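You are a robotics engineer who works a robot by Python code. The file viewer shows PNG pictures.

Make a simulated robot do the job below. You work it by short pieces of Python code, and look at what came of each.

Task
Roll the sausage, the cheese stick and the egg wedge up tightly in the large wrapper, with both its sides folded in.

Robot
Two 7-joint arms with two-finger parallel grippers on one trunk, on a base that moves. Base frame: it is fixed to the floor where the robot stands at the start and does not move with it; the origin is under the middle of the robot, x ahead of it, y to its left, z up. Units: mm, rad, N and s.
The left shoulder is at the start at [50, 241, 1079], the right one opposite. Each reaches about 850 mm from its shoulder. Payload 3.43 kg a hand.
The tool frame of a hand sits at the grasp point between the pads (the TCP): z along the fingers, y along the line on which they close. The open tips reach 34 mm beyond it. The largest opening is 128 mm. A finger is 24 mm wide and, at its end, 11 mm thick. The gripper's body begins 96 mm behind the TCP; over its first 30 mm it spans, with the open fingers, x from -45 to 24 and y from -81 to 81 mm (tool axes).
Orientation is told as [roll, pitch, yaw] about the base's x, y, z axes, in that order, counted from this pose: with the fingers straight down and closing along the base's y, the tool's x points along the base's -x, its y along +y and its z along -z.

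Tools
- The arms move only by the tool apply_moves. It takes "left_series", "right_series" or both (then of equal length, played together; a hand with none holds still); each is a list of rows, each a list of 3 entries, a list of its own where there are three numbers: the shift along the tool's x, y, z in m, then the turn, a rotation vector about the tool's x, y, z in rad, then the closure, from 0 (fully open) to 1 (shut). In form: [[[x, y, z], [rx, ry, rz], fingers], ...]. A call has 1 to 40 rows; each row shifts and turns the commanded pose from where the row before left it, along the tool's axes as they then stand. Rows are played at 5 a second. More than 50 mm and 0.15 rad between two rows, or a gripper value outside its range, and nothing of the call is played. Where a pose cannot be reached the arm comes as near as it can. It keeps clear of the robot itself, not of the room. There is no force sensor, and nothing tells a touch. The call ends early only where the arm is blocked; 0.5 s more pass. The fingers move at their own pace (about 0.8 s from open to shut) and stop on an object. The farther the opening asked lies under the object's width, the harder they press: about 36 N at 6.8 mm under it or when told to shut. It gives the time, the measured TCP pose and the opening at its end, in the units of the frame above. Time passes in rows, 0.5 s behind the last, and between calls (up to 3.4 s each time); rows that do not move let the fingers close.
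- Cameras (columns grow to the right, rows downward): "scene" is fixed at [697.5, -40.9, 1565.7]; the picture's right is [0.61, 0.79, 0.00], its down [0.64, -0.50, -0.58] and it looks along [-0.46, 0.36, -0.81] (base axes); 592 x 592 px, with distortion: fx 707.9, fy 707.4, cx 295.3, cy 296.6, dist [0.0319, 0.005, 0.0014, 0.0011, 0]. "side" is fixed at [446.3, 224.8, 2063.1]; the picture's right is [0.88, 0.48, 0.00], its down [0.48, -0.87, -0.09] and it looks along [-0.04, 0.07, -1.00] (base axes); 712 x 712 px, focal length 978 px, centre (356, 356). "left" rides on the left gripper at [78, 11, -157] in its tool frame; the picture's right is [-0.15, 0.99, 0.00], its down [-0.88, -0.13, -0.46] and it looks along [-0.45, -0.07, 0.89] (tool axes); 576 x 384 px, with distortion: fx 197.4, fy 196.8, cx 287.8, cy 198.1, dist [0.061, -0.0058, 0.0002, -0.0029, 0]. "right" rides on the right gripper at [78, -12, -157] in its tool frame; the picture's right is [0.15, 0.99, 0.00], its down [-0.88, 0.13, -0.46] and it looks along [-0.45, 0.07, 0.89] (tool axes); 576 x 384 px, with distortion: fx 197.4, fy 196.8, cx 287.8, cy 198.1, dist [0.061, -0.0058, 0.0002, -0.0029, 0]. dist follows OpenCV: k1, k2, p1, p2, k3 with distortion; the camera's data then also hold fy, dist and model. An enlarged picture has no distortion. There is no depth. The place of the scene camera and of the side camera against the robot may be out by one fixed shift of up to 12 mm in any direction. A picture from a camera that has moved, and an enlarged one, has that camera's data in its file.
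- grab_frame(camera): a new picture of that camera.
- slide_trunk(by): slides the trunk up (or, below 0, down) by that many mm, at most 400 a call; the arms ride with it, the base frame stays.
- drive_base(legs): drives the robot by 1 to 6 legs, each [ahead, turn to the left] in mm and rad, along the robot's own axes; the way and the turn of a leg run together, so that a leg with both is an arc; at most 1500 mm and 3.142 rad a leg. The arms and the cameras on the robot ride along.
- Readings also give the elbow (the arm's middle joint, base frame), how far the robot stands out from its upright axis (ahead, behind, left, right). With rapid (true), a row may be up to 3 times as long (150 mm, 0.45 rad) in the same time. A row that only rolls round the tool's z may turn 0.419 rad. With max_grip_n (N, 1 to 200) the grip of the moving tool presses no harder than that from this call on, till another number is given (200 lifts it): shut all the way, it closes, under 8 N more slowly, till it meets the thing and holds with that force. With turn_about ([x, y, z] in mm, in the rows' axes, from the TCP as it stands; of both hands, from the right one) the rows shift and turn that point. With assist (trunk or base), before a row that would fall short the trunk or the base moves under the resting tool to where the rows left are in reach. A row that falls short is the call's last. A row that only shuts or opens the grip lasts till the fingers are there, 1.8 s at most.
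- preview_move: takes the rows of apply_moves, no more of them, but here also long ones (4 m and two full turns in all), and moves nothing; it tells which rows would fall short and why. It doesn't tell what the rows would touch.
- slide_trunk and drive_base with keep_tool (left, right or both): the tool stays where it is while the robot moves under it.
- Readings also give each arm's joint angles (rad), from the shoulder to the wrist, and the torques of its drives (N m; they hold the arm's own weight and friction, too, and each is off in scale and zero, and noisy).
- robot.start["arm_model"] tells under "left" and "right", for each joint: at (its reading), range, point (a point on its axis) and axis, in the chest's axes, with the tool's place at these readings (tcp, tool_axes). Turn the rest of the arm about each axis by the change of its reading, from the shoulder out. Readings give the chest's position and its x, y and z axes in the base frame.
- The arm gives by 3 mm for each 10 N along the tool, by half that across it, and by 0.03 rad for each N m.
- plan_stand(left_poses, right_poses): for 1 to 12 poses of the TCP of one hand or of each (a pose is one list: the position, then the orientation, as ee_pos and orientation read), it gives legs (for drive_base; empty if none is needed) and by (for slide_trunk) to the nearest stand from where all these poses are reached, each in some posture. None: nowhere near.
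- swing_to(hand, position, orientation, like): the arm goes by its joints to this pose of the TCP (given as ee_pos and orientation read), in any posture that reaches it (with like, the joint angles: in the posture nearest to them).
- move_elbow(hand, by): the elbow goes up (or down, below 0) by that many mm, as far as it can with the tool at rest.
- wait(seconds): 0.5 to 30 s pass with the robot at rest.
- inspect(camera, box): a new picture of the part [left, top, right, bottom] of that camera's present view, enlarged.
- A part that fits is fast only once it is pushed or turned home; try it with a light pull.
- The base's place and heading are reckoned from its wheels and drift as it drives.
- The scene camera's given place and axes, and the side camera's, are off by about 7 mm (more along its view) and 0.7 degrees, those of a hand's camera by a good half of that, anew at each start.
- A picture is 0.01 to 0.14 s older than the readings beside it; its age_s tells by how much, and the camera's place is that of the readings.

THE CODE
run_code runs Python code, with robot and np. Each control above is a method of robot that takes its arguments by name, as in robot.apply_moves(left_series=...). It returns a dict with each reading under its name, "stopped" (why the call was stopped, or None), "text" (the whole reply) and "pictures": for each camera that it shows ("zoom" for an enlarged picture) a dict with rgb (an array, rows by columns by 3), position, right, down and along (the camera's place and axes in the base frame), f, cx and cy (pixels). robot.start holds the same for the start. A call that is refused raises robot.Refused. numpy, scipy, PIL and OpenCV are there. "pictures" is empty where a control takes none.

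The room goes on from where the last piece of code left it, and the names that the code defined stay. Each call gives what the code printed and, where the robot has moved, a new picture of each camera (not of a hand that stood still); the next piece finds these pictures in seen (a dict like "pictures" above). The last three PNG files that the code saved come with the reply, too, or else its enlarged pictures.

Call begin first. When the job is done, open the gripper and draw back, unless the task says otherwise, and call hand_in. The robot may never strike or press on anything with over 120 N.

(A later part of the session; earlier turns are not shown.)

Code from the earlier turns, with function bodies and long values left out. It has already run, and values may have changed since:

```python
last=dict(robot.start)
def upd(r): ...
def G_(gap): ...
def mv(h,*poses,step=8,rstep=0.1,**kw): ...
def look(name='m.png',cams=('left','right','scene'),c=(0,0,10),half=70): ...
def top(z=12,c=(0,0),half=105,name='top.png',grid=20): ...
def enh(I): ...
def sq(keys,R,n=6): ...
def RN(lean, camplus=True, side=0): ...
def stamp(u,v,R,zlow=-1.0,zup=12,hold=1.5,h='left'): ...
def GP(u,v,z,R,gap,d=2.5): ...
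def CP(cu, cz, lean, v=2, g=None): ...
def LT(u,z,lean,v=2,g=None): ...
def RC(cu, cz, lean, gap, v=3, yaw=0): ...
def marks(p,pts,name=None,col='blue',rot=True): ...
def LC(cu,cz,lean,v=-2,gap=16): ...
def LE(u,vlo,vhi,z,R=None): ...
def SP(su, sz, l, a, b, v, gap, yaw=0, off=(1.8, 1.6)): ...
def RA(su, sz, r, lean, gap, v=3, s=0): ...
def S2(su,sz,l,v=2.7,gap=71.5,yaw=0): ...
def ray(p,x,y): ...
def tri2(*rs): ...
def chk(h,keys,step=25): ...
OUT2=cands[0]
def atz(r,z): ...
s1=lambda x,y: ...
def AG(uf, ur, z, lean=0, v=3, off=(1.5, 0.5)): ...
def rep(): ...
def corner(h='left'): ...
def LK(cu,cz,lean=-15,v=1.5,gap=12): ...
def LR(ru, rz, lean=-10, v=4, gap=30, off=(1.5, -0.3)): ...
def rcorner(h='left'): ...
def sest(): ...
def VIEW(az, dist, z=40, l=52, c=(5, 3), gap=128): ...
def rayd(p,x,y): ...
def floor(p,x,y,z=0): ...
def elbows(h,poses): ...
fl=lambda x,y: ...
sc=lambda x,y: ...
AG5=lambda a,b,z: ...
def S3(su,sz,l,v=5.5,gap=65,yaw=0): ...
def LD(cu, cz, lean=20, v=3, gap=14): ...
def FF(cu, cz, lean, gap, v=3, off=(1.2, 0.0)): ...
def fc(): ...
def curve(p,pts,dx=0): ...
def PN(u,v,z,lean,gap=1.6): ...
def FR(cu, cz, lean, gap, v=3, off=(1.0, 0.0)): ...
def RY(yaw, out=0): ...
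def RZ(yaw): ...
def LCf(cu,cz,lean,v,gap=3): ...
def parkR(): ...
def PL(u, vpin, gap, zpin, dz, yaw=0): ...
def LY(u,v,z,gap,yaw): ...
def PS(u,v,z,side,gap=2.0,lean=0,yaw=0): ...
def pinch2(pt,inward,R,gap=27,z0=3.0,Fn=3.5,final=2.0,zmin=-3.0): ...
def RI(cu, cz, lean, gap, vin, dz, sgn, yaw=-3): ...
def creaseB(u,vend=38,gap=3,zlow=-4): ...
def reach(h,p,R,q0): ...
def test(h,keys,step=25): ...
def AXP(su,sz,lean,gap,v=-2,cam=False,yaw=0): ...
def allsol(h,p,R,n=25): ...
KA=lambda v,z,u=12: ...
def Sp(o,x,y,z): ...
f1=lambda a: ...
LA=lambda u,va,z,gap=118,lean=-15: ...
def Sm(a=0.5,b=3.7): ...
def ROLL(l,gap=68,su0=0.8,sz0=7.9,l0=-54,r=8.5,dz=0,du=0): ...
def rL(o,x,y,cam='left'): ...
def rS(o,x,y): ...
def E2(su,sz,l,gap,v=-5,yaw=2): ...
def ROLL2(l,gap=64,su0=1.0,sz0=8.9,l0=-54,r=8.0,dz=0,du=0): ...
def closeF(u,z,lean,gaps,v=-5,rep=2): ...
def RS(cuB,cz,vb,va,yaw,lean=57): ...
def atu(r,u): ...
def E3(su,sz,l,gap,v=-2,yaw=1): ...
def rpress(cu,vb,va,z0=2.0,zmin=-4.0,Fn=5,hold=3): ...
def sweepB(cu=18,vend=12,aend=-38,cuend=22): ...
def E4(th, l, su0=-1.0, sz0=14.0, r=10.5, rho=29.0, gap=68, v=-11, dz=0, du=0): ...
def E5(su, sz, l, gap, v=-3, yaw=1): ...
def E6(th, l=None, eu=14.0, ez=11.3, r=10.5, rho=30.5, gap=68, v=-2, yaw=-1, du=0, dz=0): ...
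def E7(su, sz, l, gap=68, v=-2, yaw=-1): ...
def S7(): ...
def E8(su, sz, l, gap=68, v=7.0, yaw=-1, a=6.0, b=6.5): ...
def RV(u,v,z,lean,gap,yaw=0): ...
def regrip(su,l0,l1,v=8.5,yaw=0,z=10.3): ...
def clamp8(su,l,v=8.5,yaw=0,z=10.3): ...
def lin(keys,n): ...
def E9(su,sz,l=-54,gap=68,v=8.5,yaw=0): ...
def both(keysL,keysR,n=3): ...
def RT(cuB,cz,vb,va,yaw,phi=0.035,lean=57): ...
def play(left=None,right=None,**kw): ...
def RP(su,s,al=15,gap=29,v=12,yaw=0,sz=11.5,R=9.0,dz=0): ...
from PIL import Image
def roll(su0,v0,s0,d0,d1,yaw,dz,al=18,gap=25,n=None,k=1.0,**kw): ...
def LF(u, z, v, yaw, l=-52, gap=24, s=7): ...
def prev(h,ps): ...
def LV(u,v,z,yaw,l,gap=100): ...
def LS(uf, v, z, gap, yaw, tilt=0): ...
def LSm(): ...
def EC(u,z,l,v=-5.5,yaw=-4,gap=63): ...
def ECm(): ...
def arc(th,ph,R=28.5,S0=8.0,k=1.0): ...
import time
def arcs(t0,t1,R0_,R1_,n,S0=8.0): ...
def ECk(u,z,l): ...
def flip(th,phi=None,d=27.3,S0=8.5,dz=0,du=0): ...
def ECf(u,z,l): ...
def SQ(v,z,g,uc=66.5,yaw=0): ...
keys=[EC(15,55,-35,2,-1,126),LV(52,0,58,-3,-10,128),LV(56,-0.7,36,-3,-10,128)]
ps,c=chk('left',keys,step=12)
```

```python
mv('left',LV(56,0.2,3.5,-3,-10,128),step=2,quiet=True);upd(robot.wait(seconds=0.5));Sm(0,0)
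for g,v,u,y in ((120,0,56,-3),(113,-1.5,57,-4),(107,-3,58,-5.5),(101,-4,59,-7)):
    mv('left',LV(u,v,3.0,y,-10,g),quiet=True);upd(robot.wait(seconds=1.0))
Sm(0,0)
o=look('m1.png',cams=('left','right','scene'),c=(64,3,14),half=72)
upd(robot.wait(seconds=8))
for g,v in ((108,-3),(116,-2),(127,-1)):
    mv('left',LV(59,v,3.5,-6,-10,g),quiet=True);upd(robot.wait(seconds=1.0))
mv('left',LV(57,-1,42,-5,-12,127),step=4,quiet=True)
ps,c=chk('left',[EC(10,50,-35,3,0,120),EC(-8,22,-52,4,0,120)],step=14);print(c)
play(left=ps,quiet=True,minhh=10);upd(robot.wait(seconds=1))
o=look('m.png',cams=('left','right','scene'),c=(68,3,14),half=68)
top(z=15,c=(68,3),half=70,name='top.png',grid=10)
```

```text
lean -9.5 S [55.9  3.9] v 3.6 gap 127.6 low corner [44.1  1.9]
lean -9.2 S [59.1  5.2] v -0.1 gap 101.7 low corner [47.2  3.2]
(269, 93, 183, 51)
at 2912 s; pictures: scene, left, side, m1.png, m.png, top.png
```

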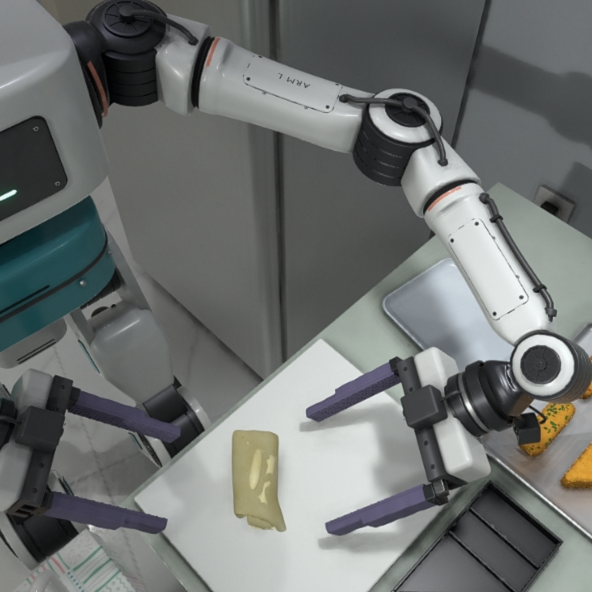

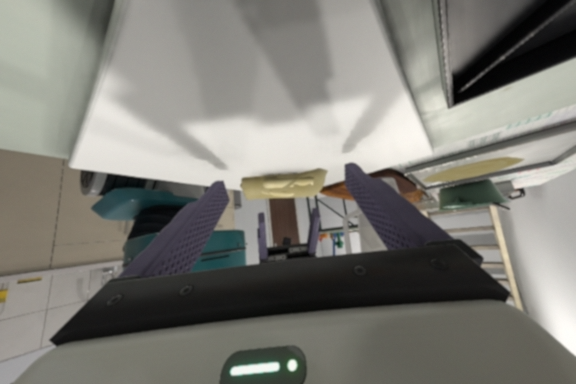

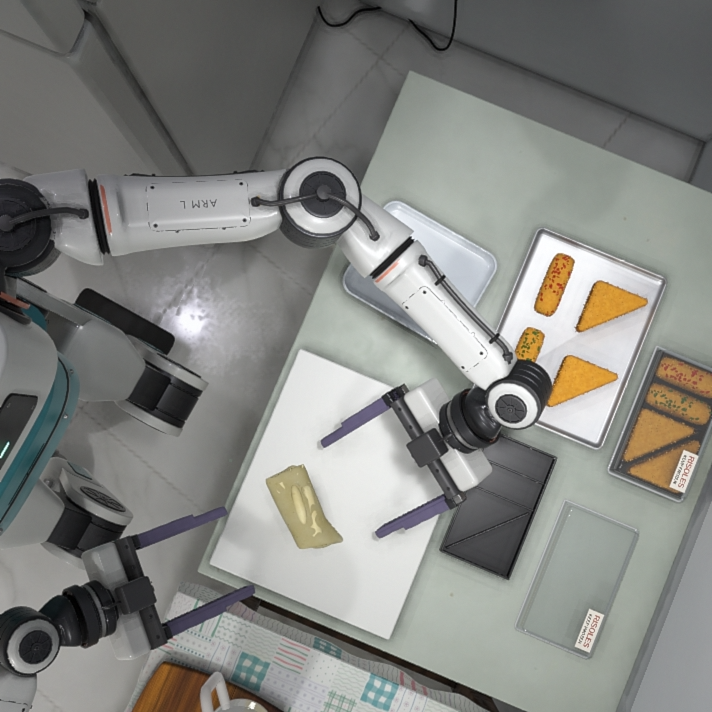

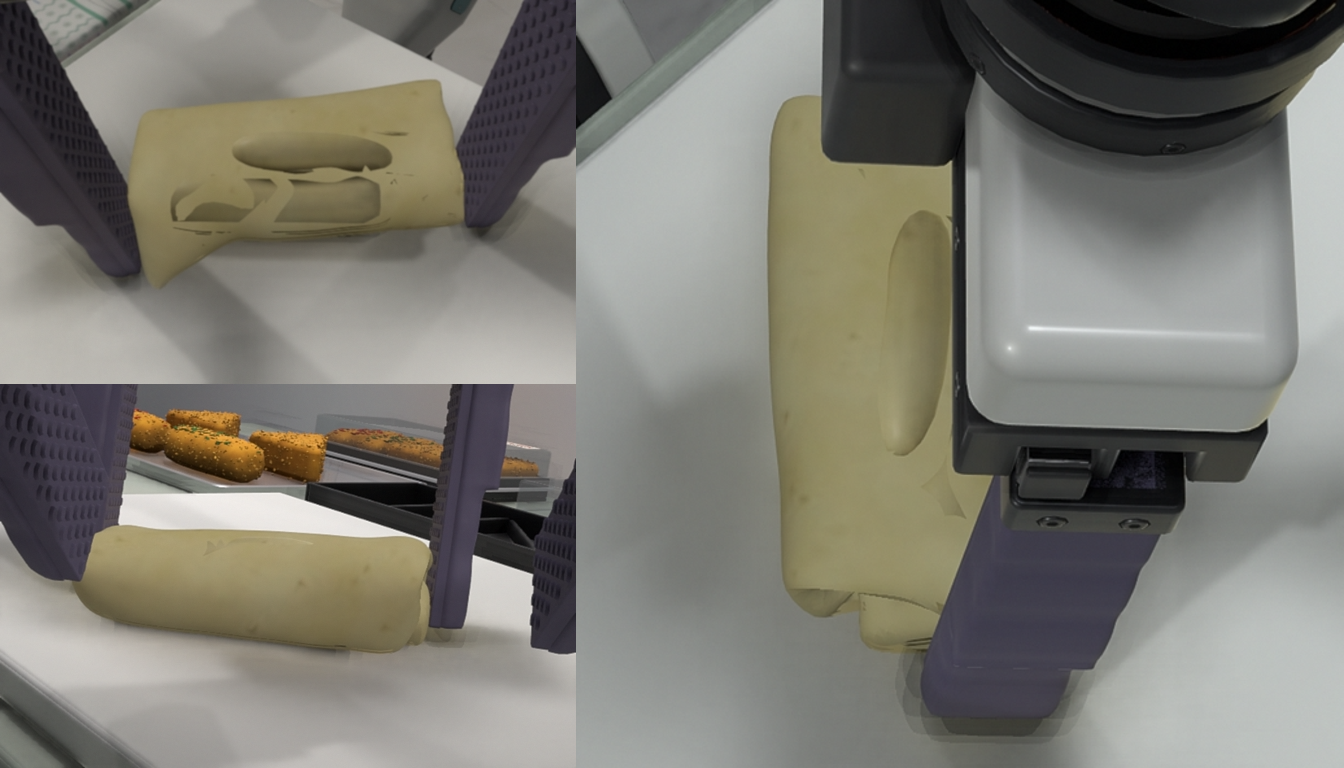

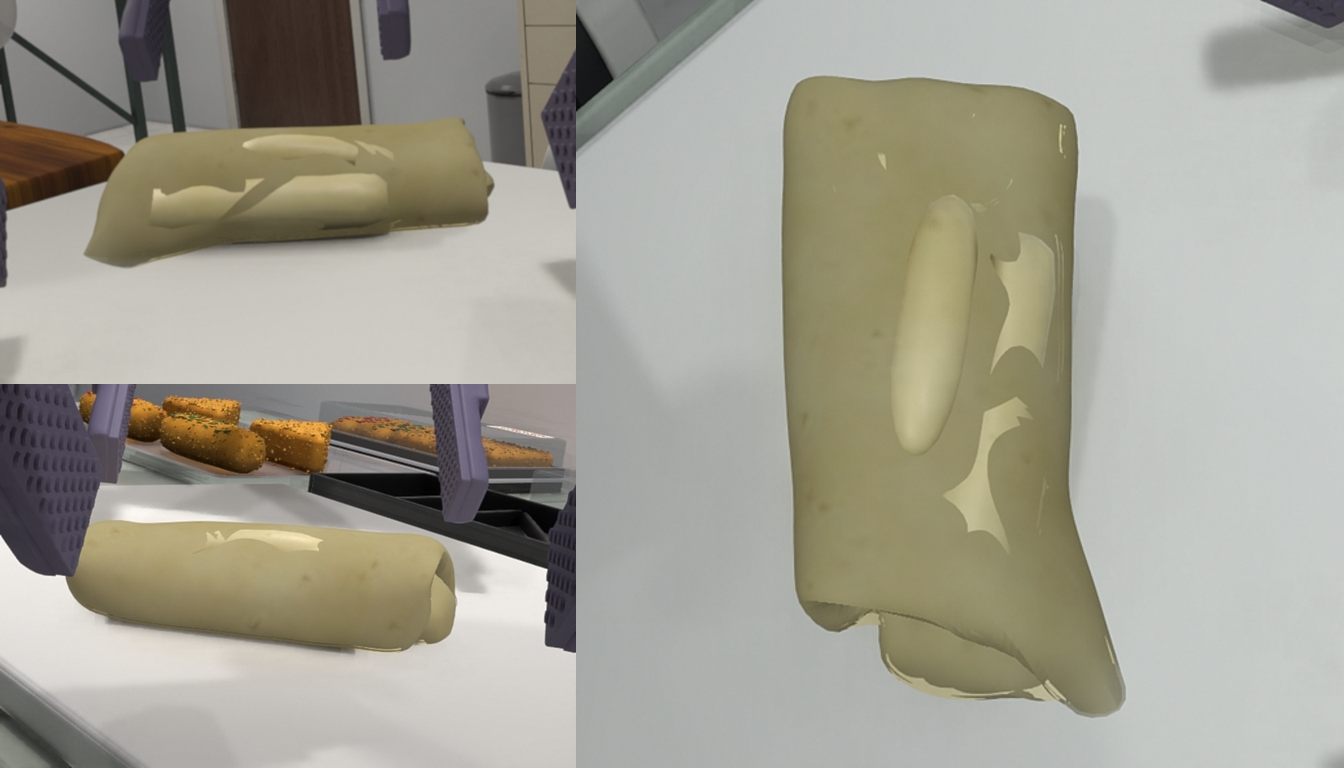

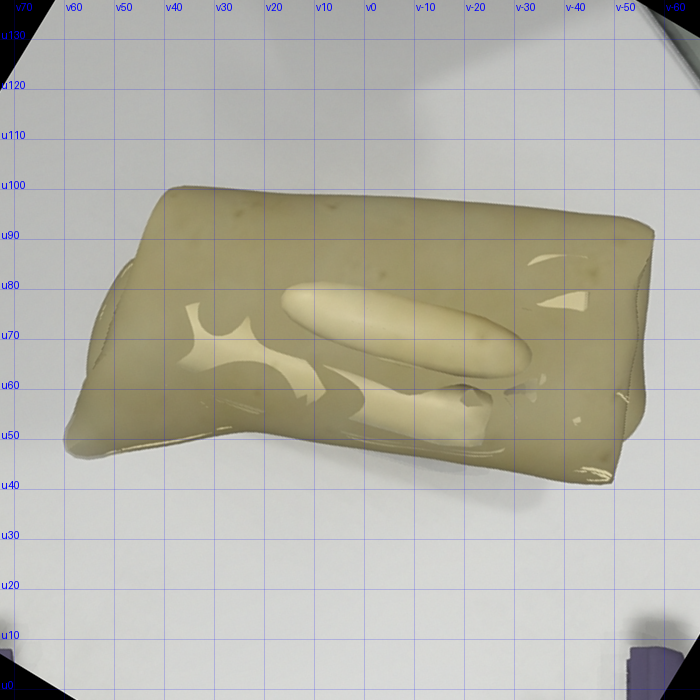

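```python
def DQ(z,g,c=(79.5,38.5),yaw=-25):
    y=np.radians(yaw);return LS(c[0]+g/2*np.cos(y)+0.8,c[1]+g/2*np.sin(y)-3,z,g,yaw)
keys=[LV(10,10,62,10,-25,100),LV(50,25,62,45,-8,90),DQ(50,86),DQ(34,86)]
ps,c=chk('left',keys,step=14);print(c,prev('left',ps));assert c[1]>10 and c[2]>15
play(left=ps,quiet=True,minhh=10,max_grip_n=4);upd(robot.wait(seconds=0.8));LSm()
ps,c=chk('left',[DQ(0.5,86)],step=3);print(c);assert c[1]>10
play(left=ps,quiet=True,minhh=10);upd(robot.wait(seconds=0.6));LSm()
o=look('m1.png',cams=('left','right','scene'),c=(72,25,12),half=56)
for g in (74,64,56,50,45):
    mv('left',DQ(0.5,g),quiet=True);upd(robot.wait(seconds=1.0))
LSm()
o=look('m.png',cams=('left','right','scene'),c=(72,25,12),half=56)
```

```text
(174, 36, 92, 72) every row is in reach
front pad [120.1  21.7  36.5] rear pad [42.4 57.2 37.5] gap 85.4
(155, 34, 92, 126)
front pad [119.5  21.    3.3] rear pad [41.9 56.5  4.3] gap 85.4
front pad [100.8  29.5   3.7] rear pad [60.4 47.9  4.1] gap 44.4
at 2935 s; pictures: scene, left, side, m1.png, m.png
```

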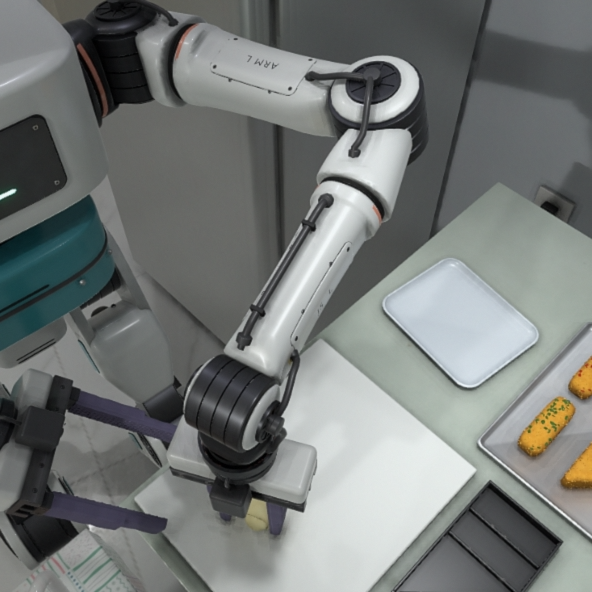

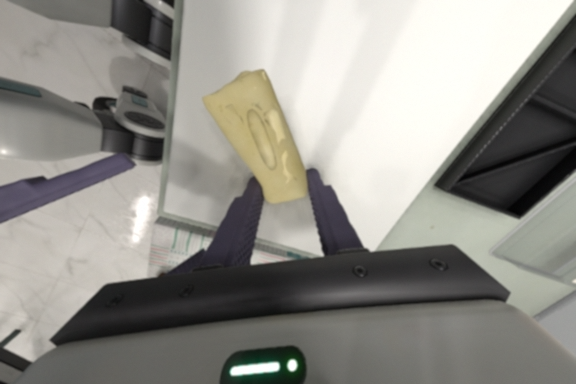

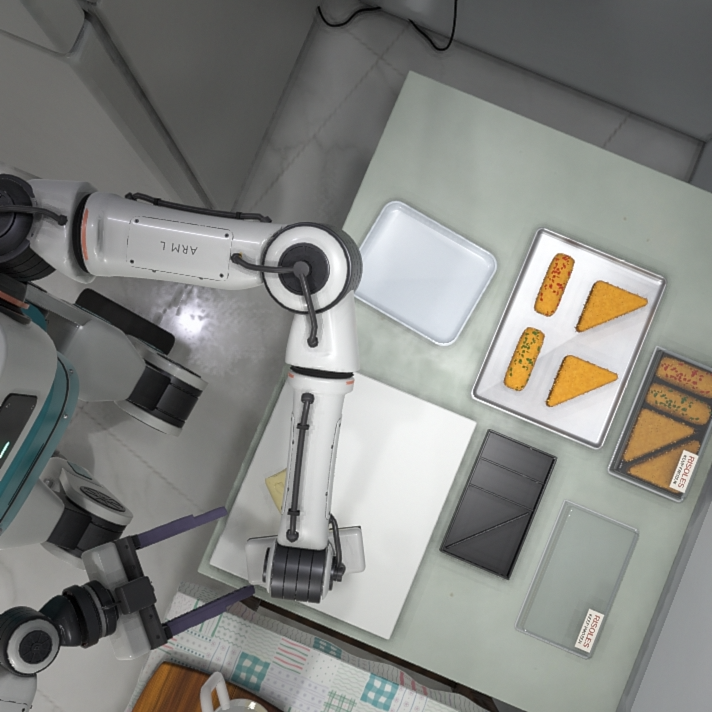

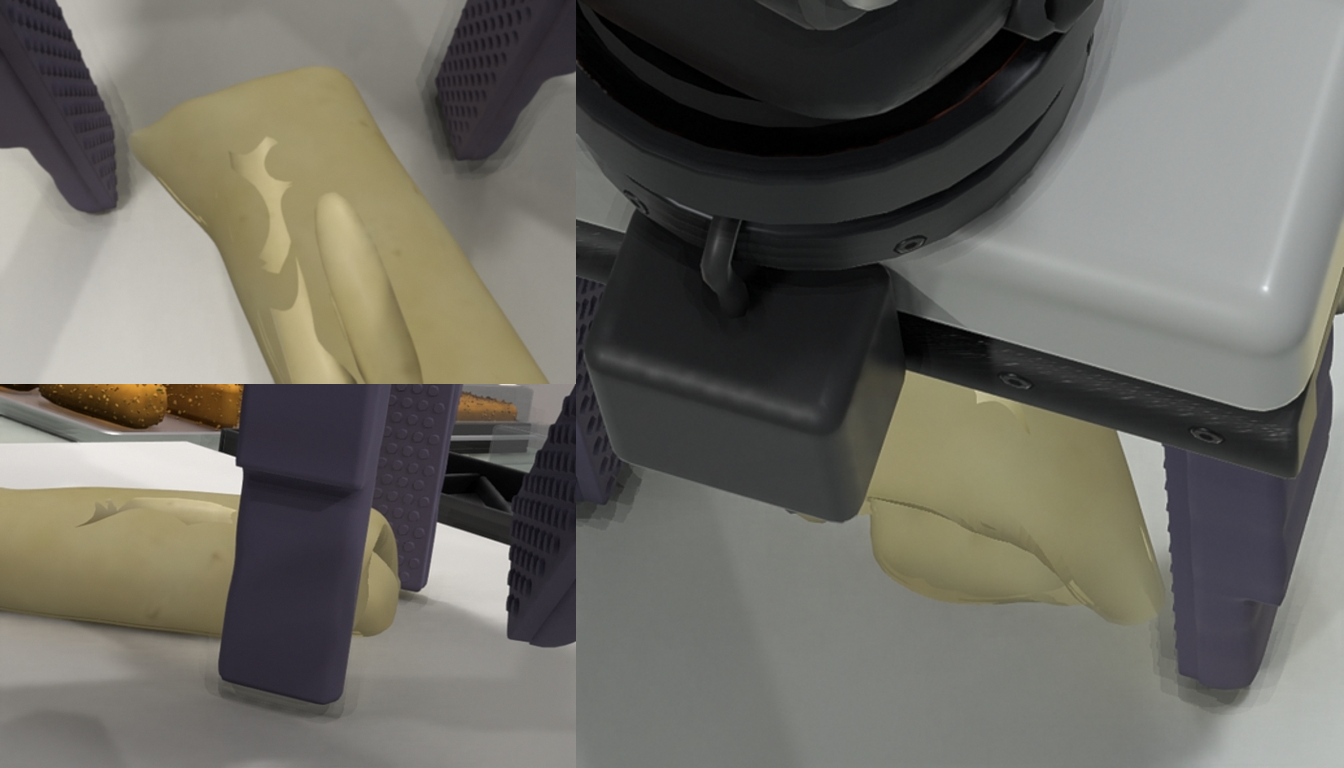

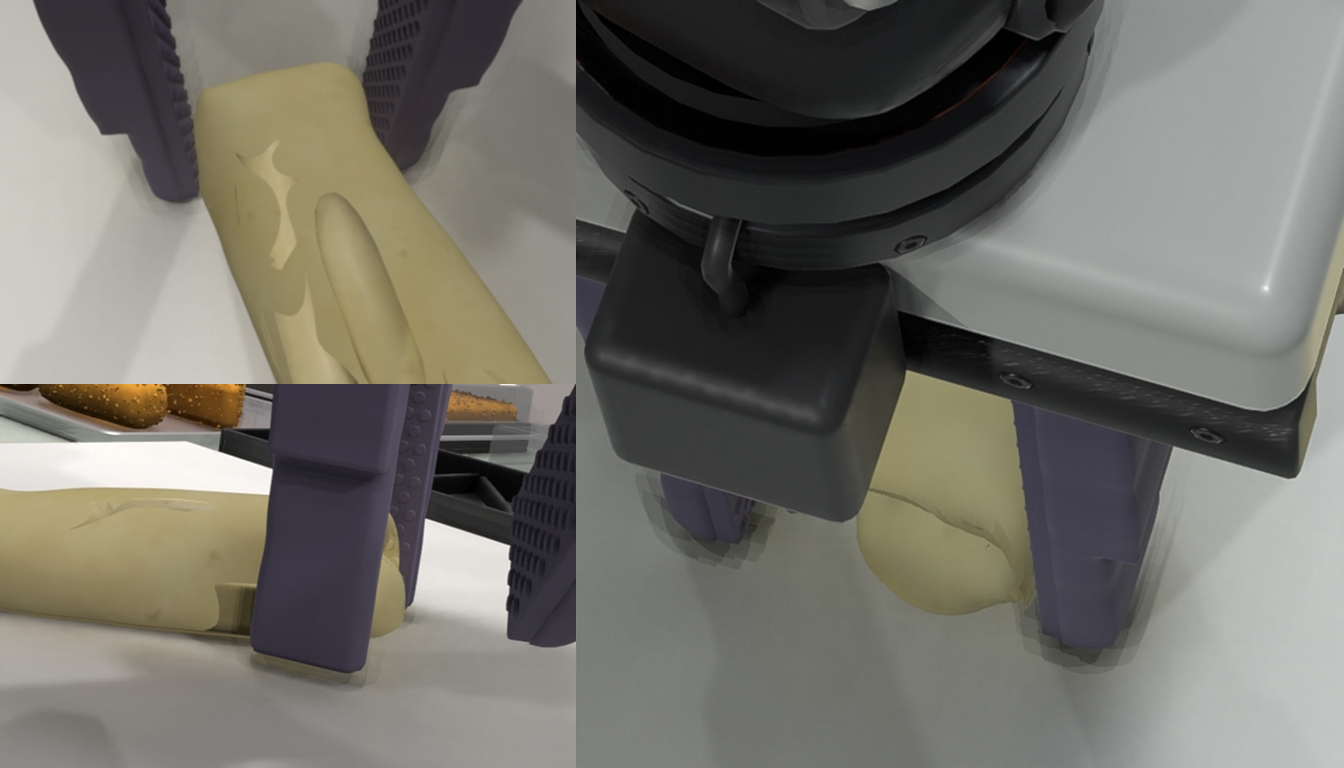

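```python
mv('left',DQ(0.5,41,(80.5,38)),quiet=True);upd(robot.wait(seconds=10));LSm()
for g in (48,58,72,84):
    mv('left',DQ(0.8,g),quiet=True);upd(robot.wait(seconds=0.8))
mv('left',DQ(50,86),step=5,quiet=True,minhh=10)
ps,c=chk('left',[LV(45,20,66,40,-12,95),EC(10,55,-35,3,0,120),EC(-8,22,-52,4,0,120)],step=14);print(c)
play(left=ps,quiet=True,minhh=10);upd(robot.wait(seconds=2))
o=look('m.png',cams=('left','right','scene'),c=(70,3,14),half=68)
top(z=15,c=(70,3),half=70,name='top.png',grid=10)
```

```text
front pad [99.9 29.7  2.8] rear pad [62.8 46.7  3.2] gap 40.8
(200, 50, 112, 51)
at 2962 s; pictures: scene, left, side, m.png, top.png
```

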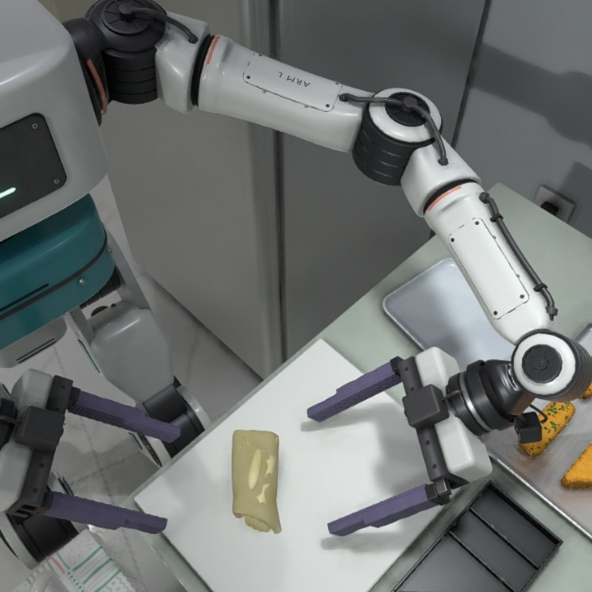

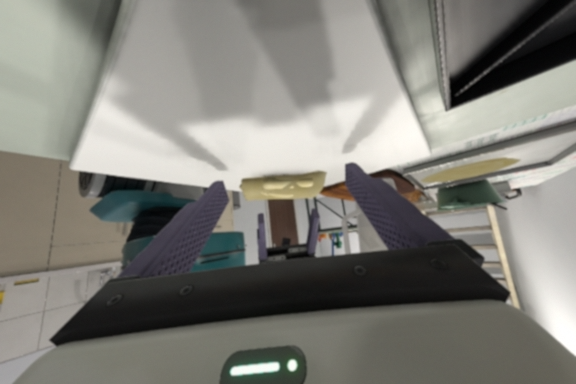

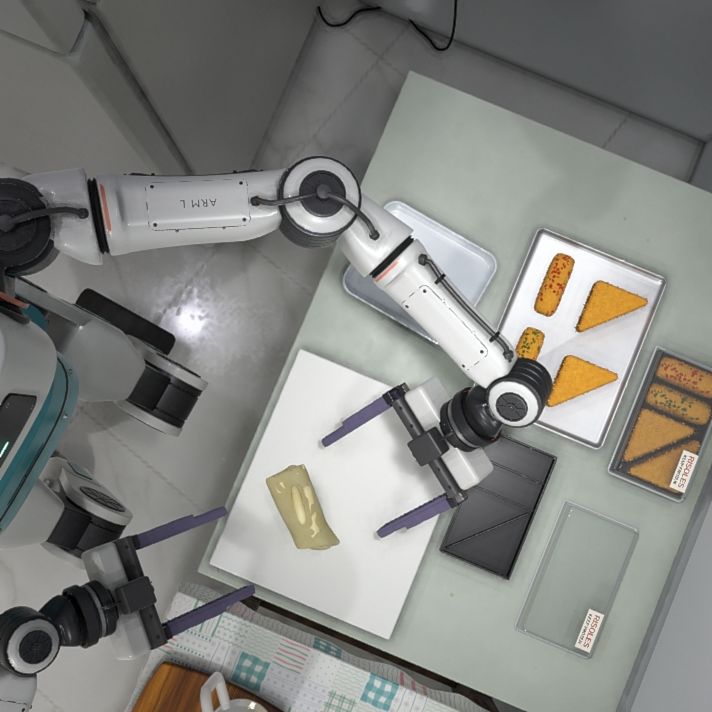

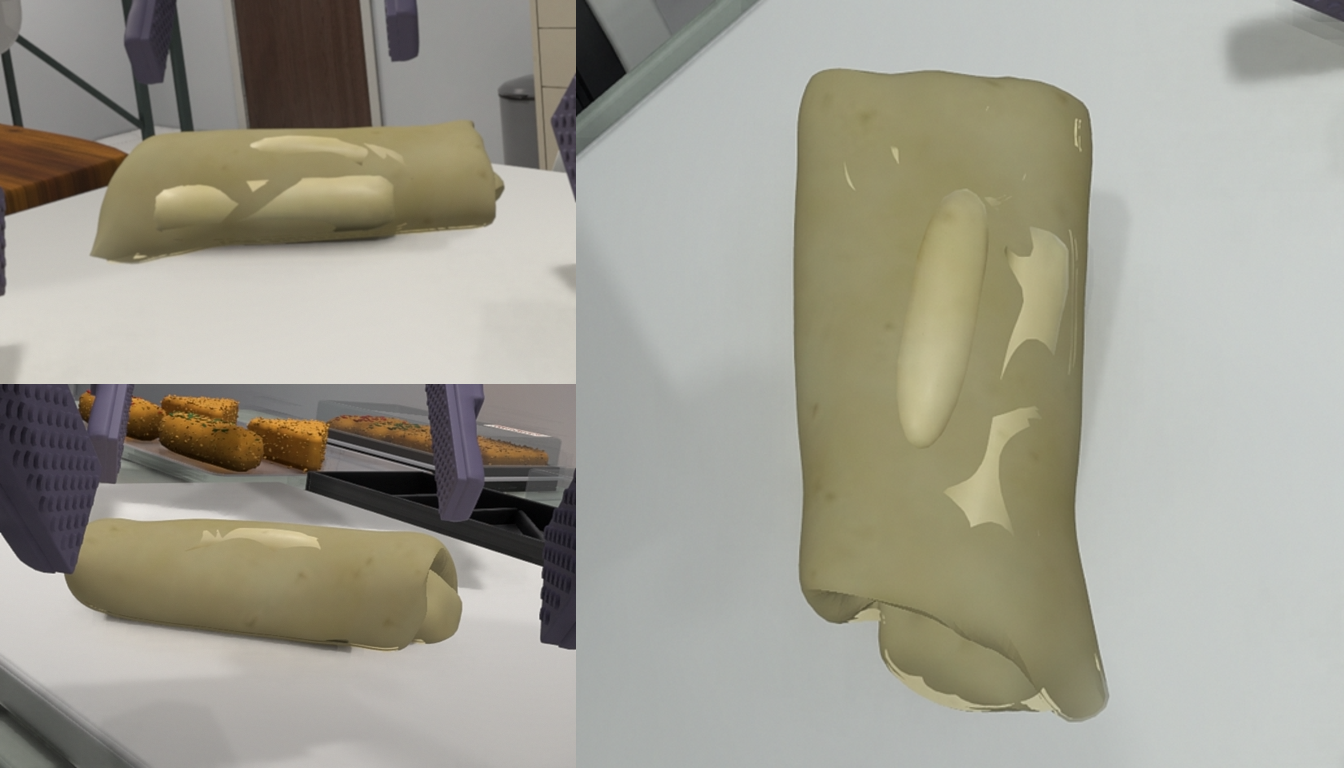

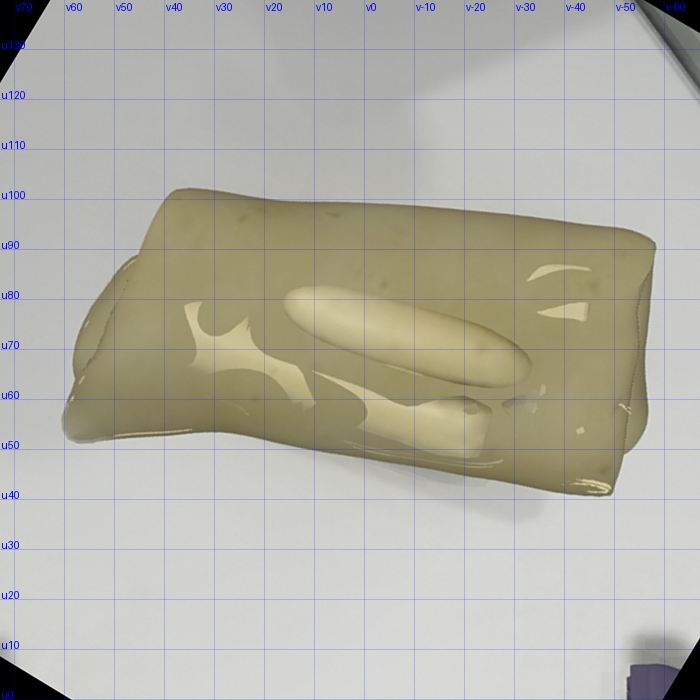

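```python
ref=top(z=15,c=(70,3),half=70,name='top0.png',grid=10)
ps,c=chk('right',[(p[0],p[1],G_(110)) for p in OUT2],step=22);print(c,prev('right',ps));assert c[0]>15 and c[2]>15 and c[1]>15
play(right=ps,quiet=True,minhh=10)
ps,c=chk('left',[EC(-25,70,-42,0,0,126),EC(-70,170,-25,-10,0,128)],step=18);print(c,prev('left',ps),elbows('left',ps)[-1].round());assert c[0]>15 and c[2]>15
play(left=ps,quiet=True,minhh=10)
upd(robot.wait(seconds=25))
A=[np.hstack([np.array(Image.fromarray(robot.start['pictures'][k]['rgb']).resize((640,640))),np.array(Image.fromarray(robot.grab_frame(camera=k)['pictures'][k]['rgb']).resize((640,640)))]) for k in ('side','scene')]
Image.fromarray(np.vstack(A)).save('cmp.png')
top(z=15,c=(70,3),half=70,name='top.png',grid=10)
print(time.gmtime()[3:5],last['left_finger_gap'],last['right_finger_gap'])
```

```text
(130, 144, 28, 69) every row is in reach
(413, 428, 267, 78) every row is in reach [ 285.  436. 1132.]
(9, 2) 126.9 109.8
at 2995 s; pictures: scene, right, left, side, top0.png, cmp.png, top.png
```

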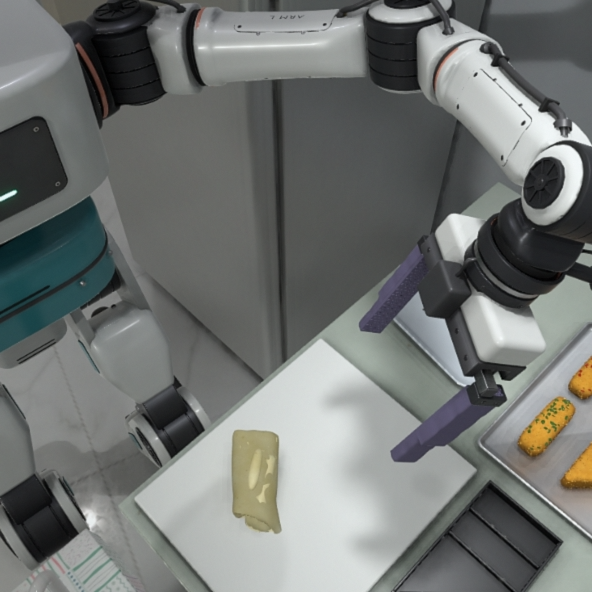

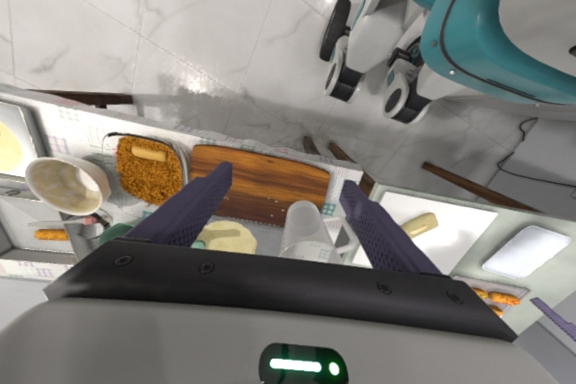

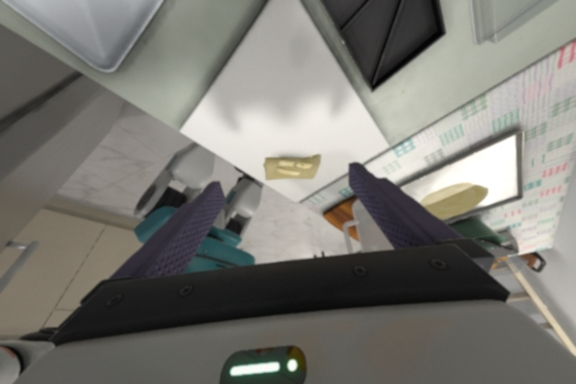

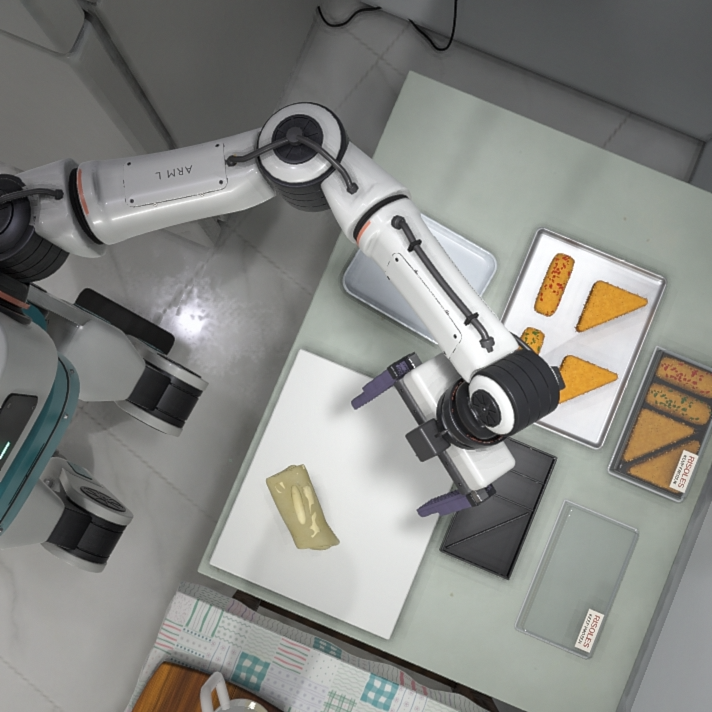

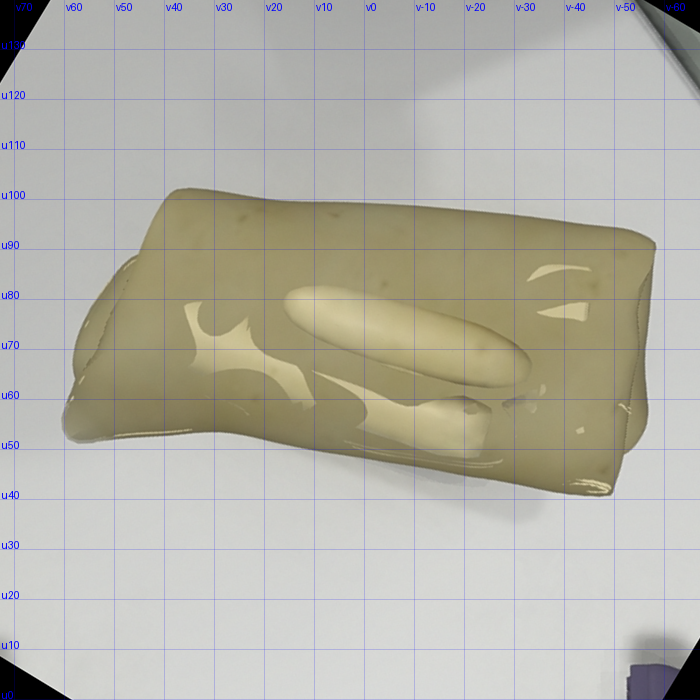

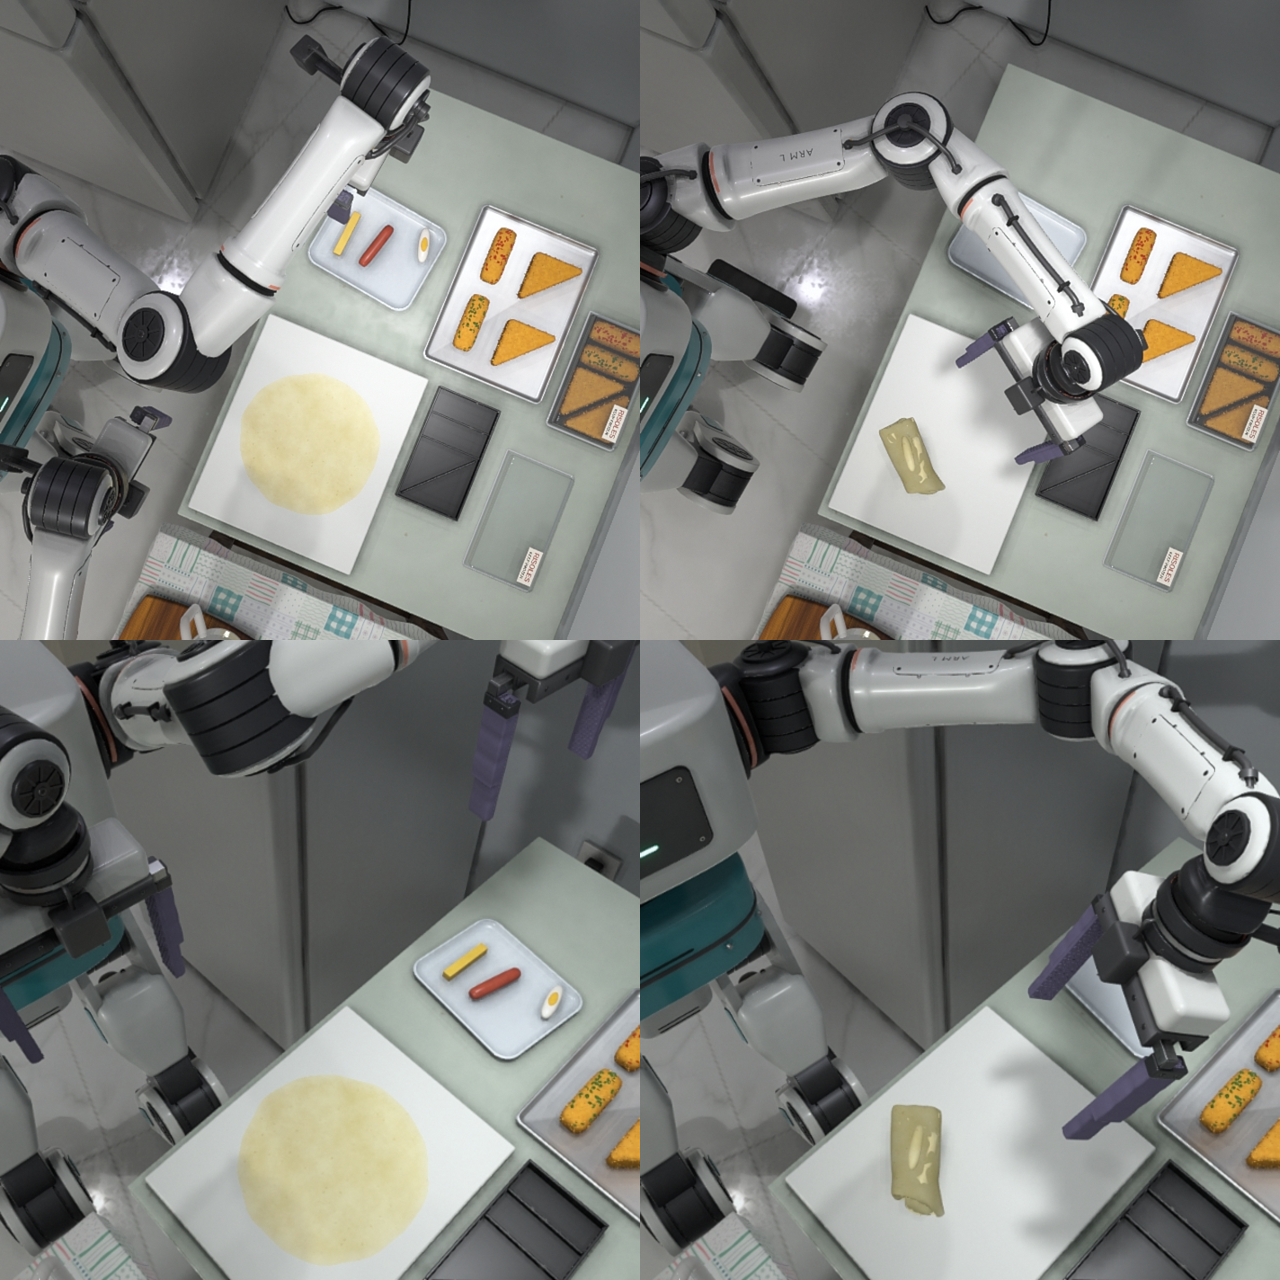

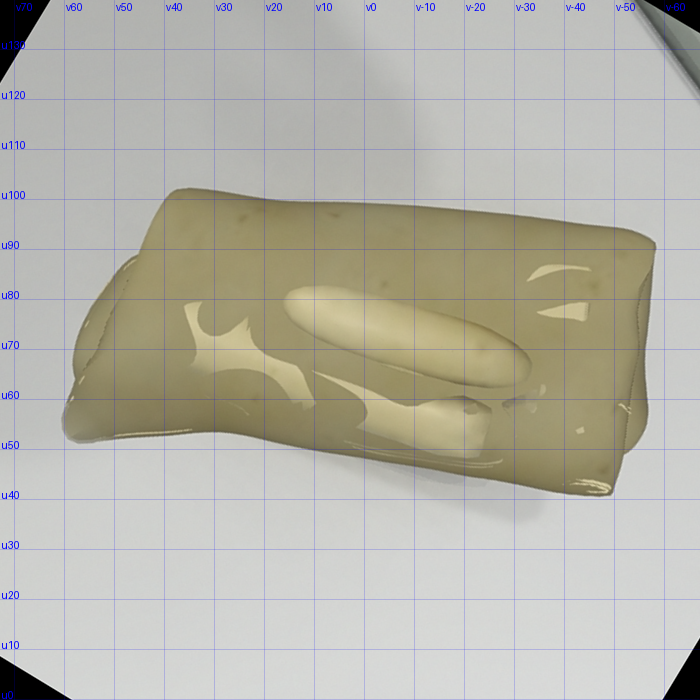

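Request:
hand_in()

```text
Handed in.
```

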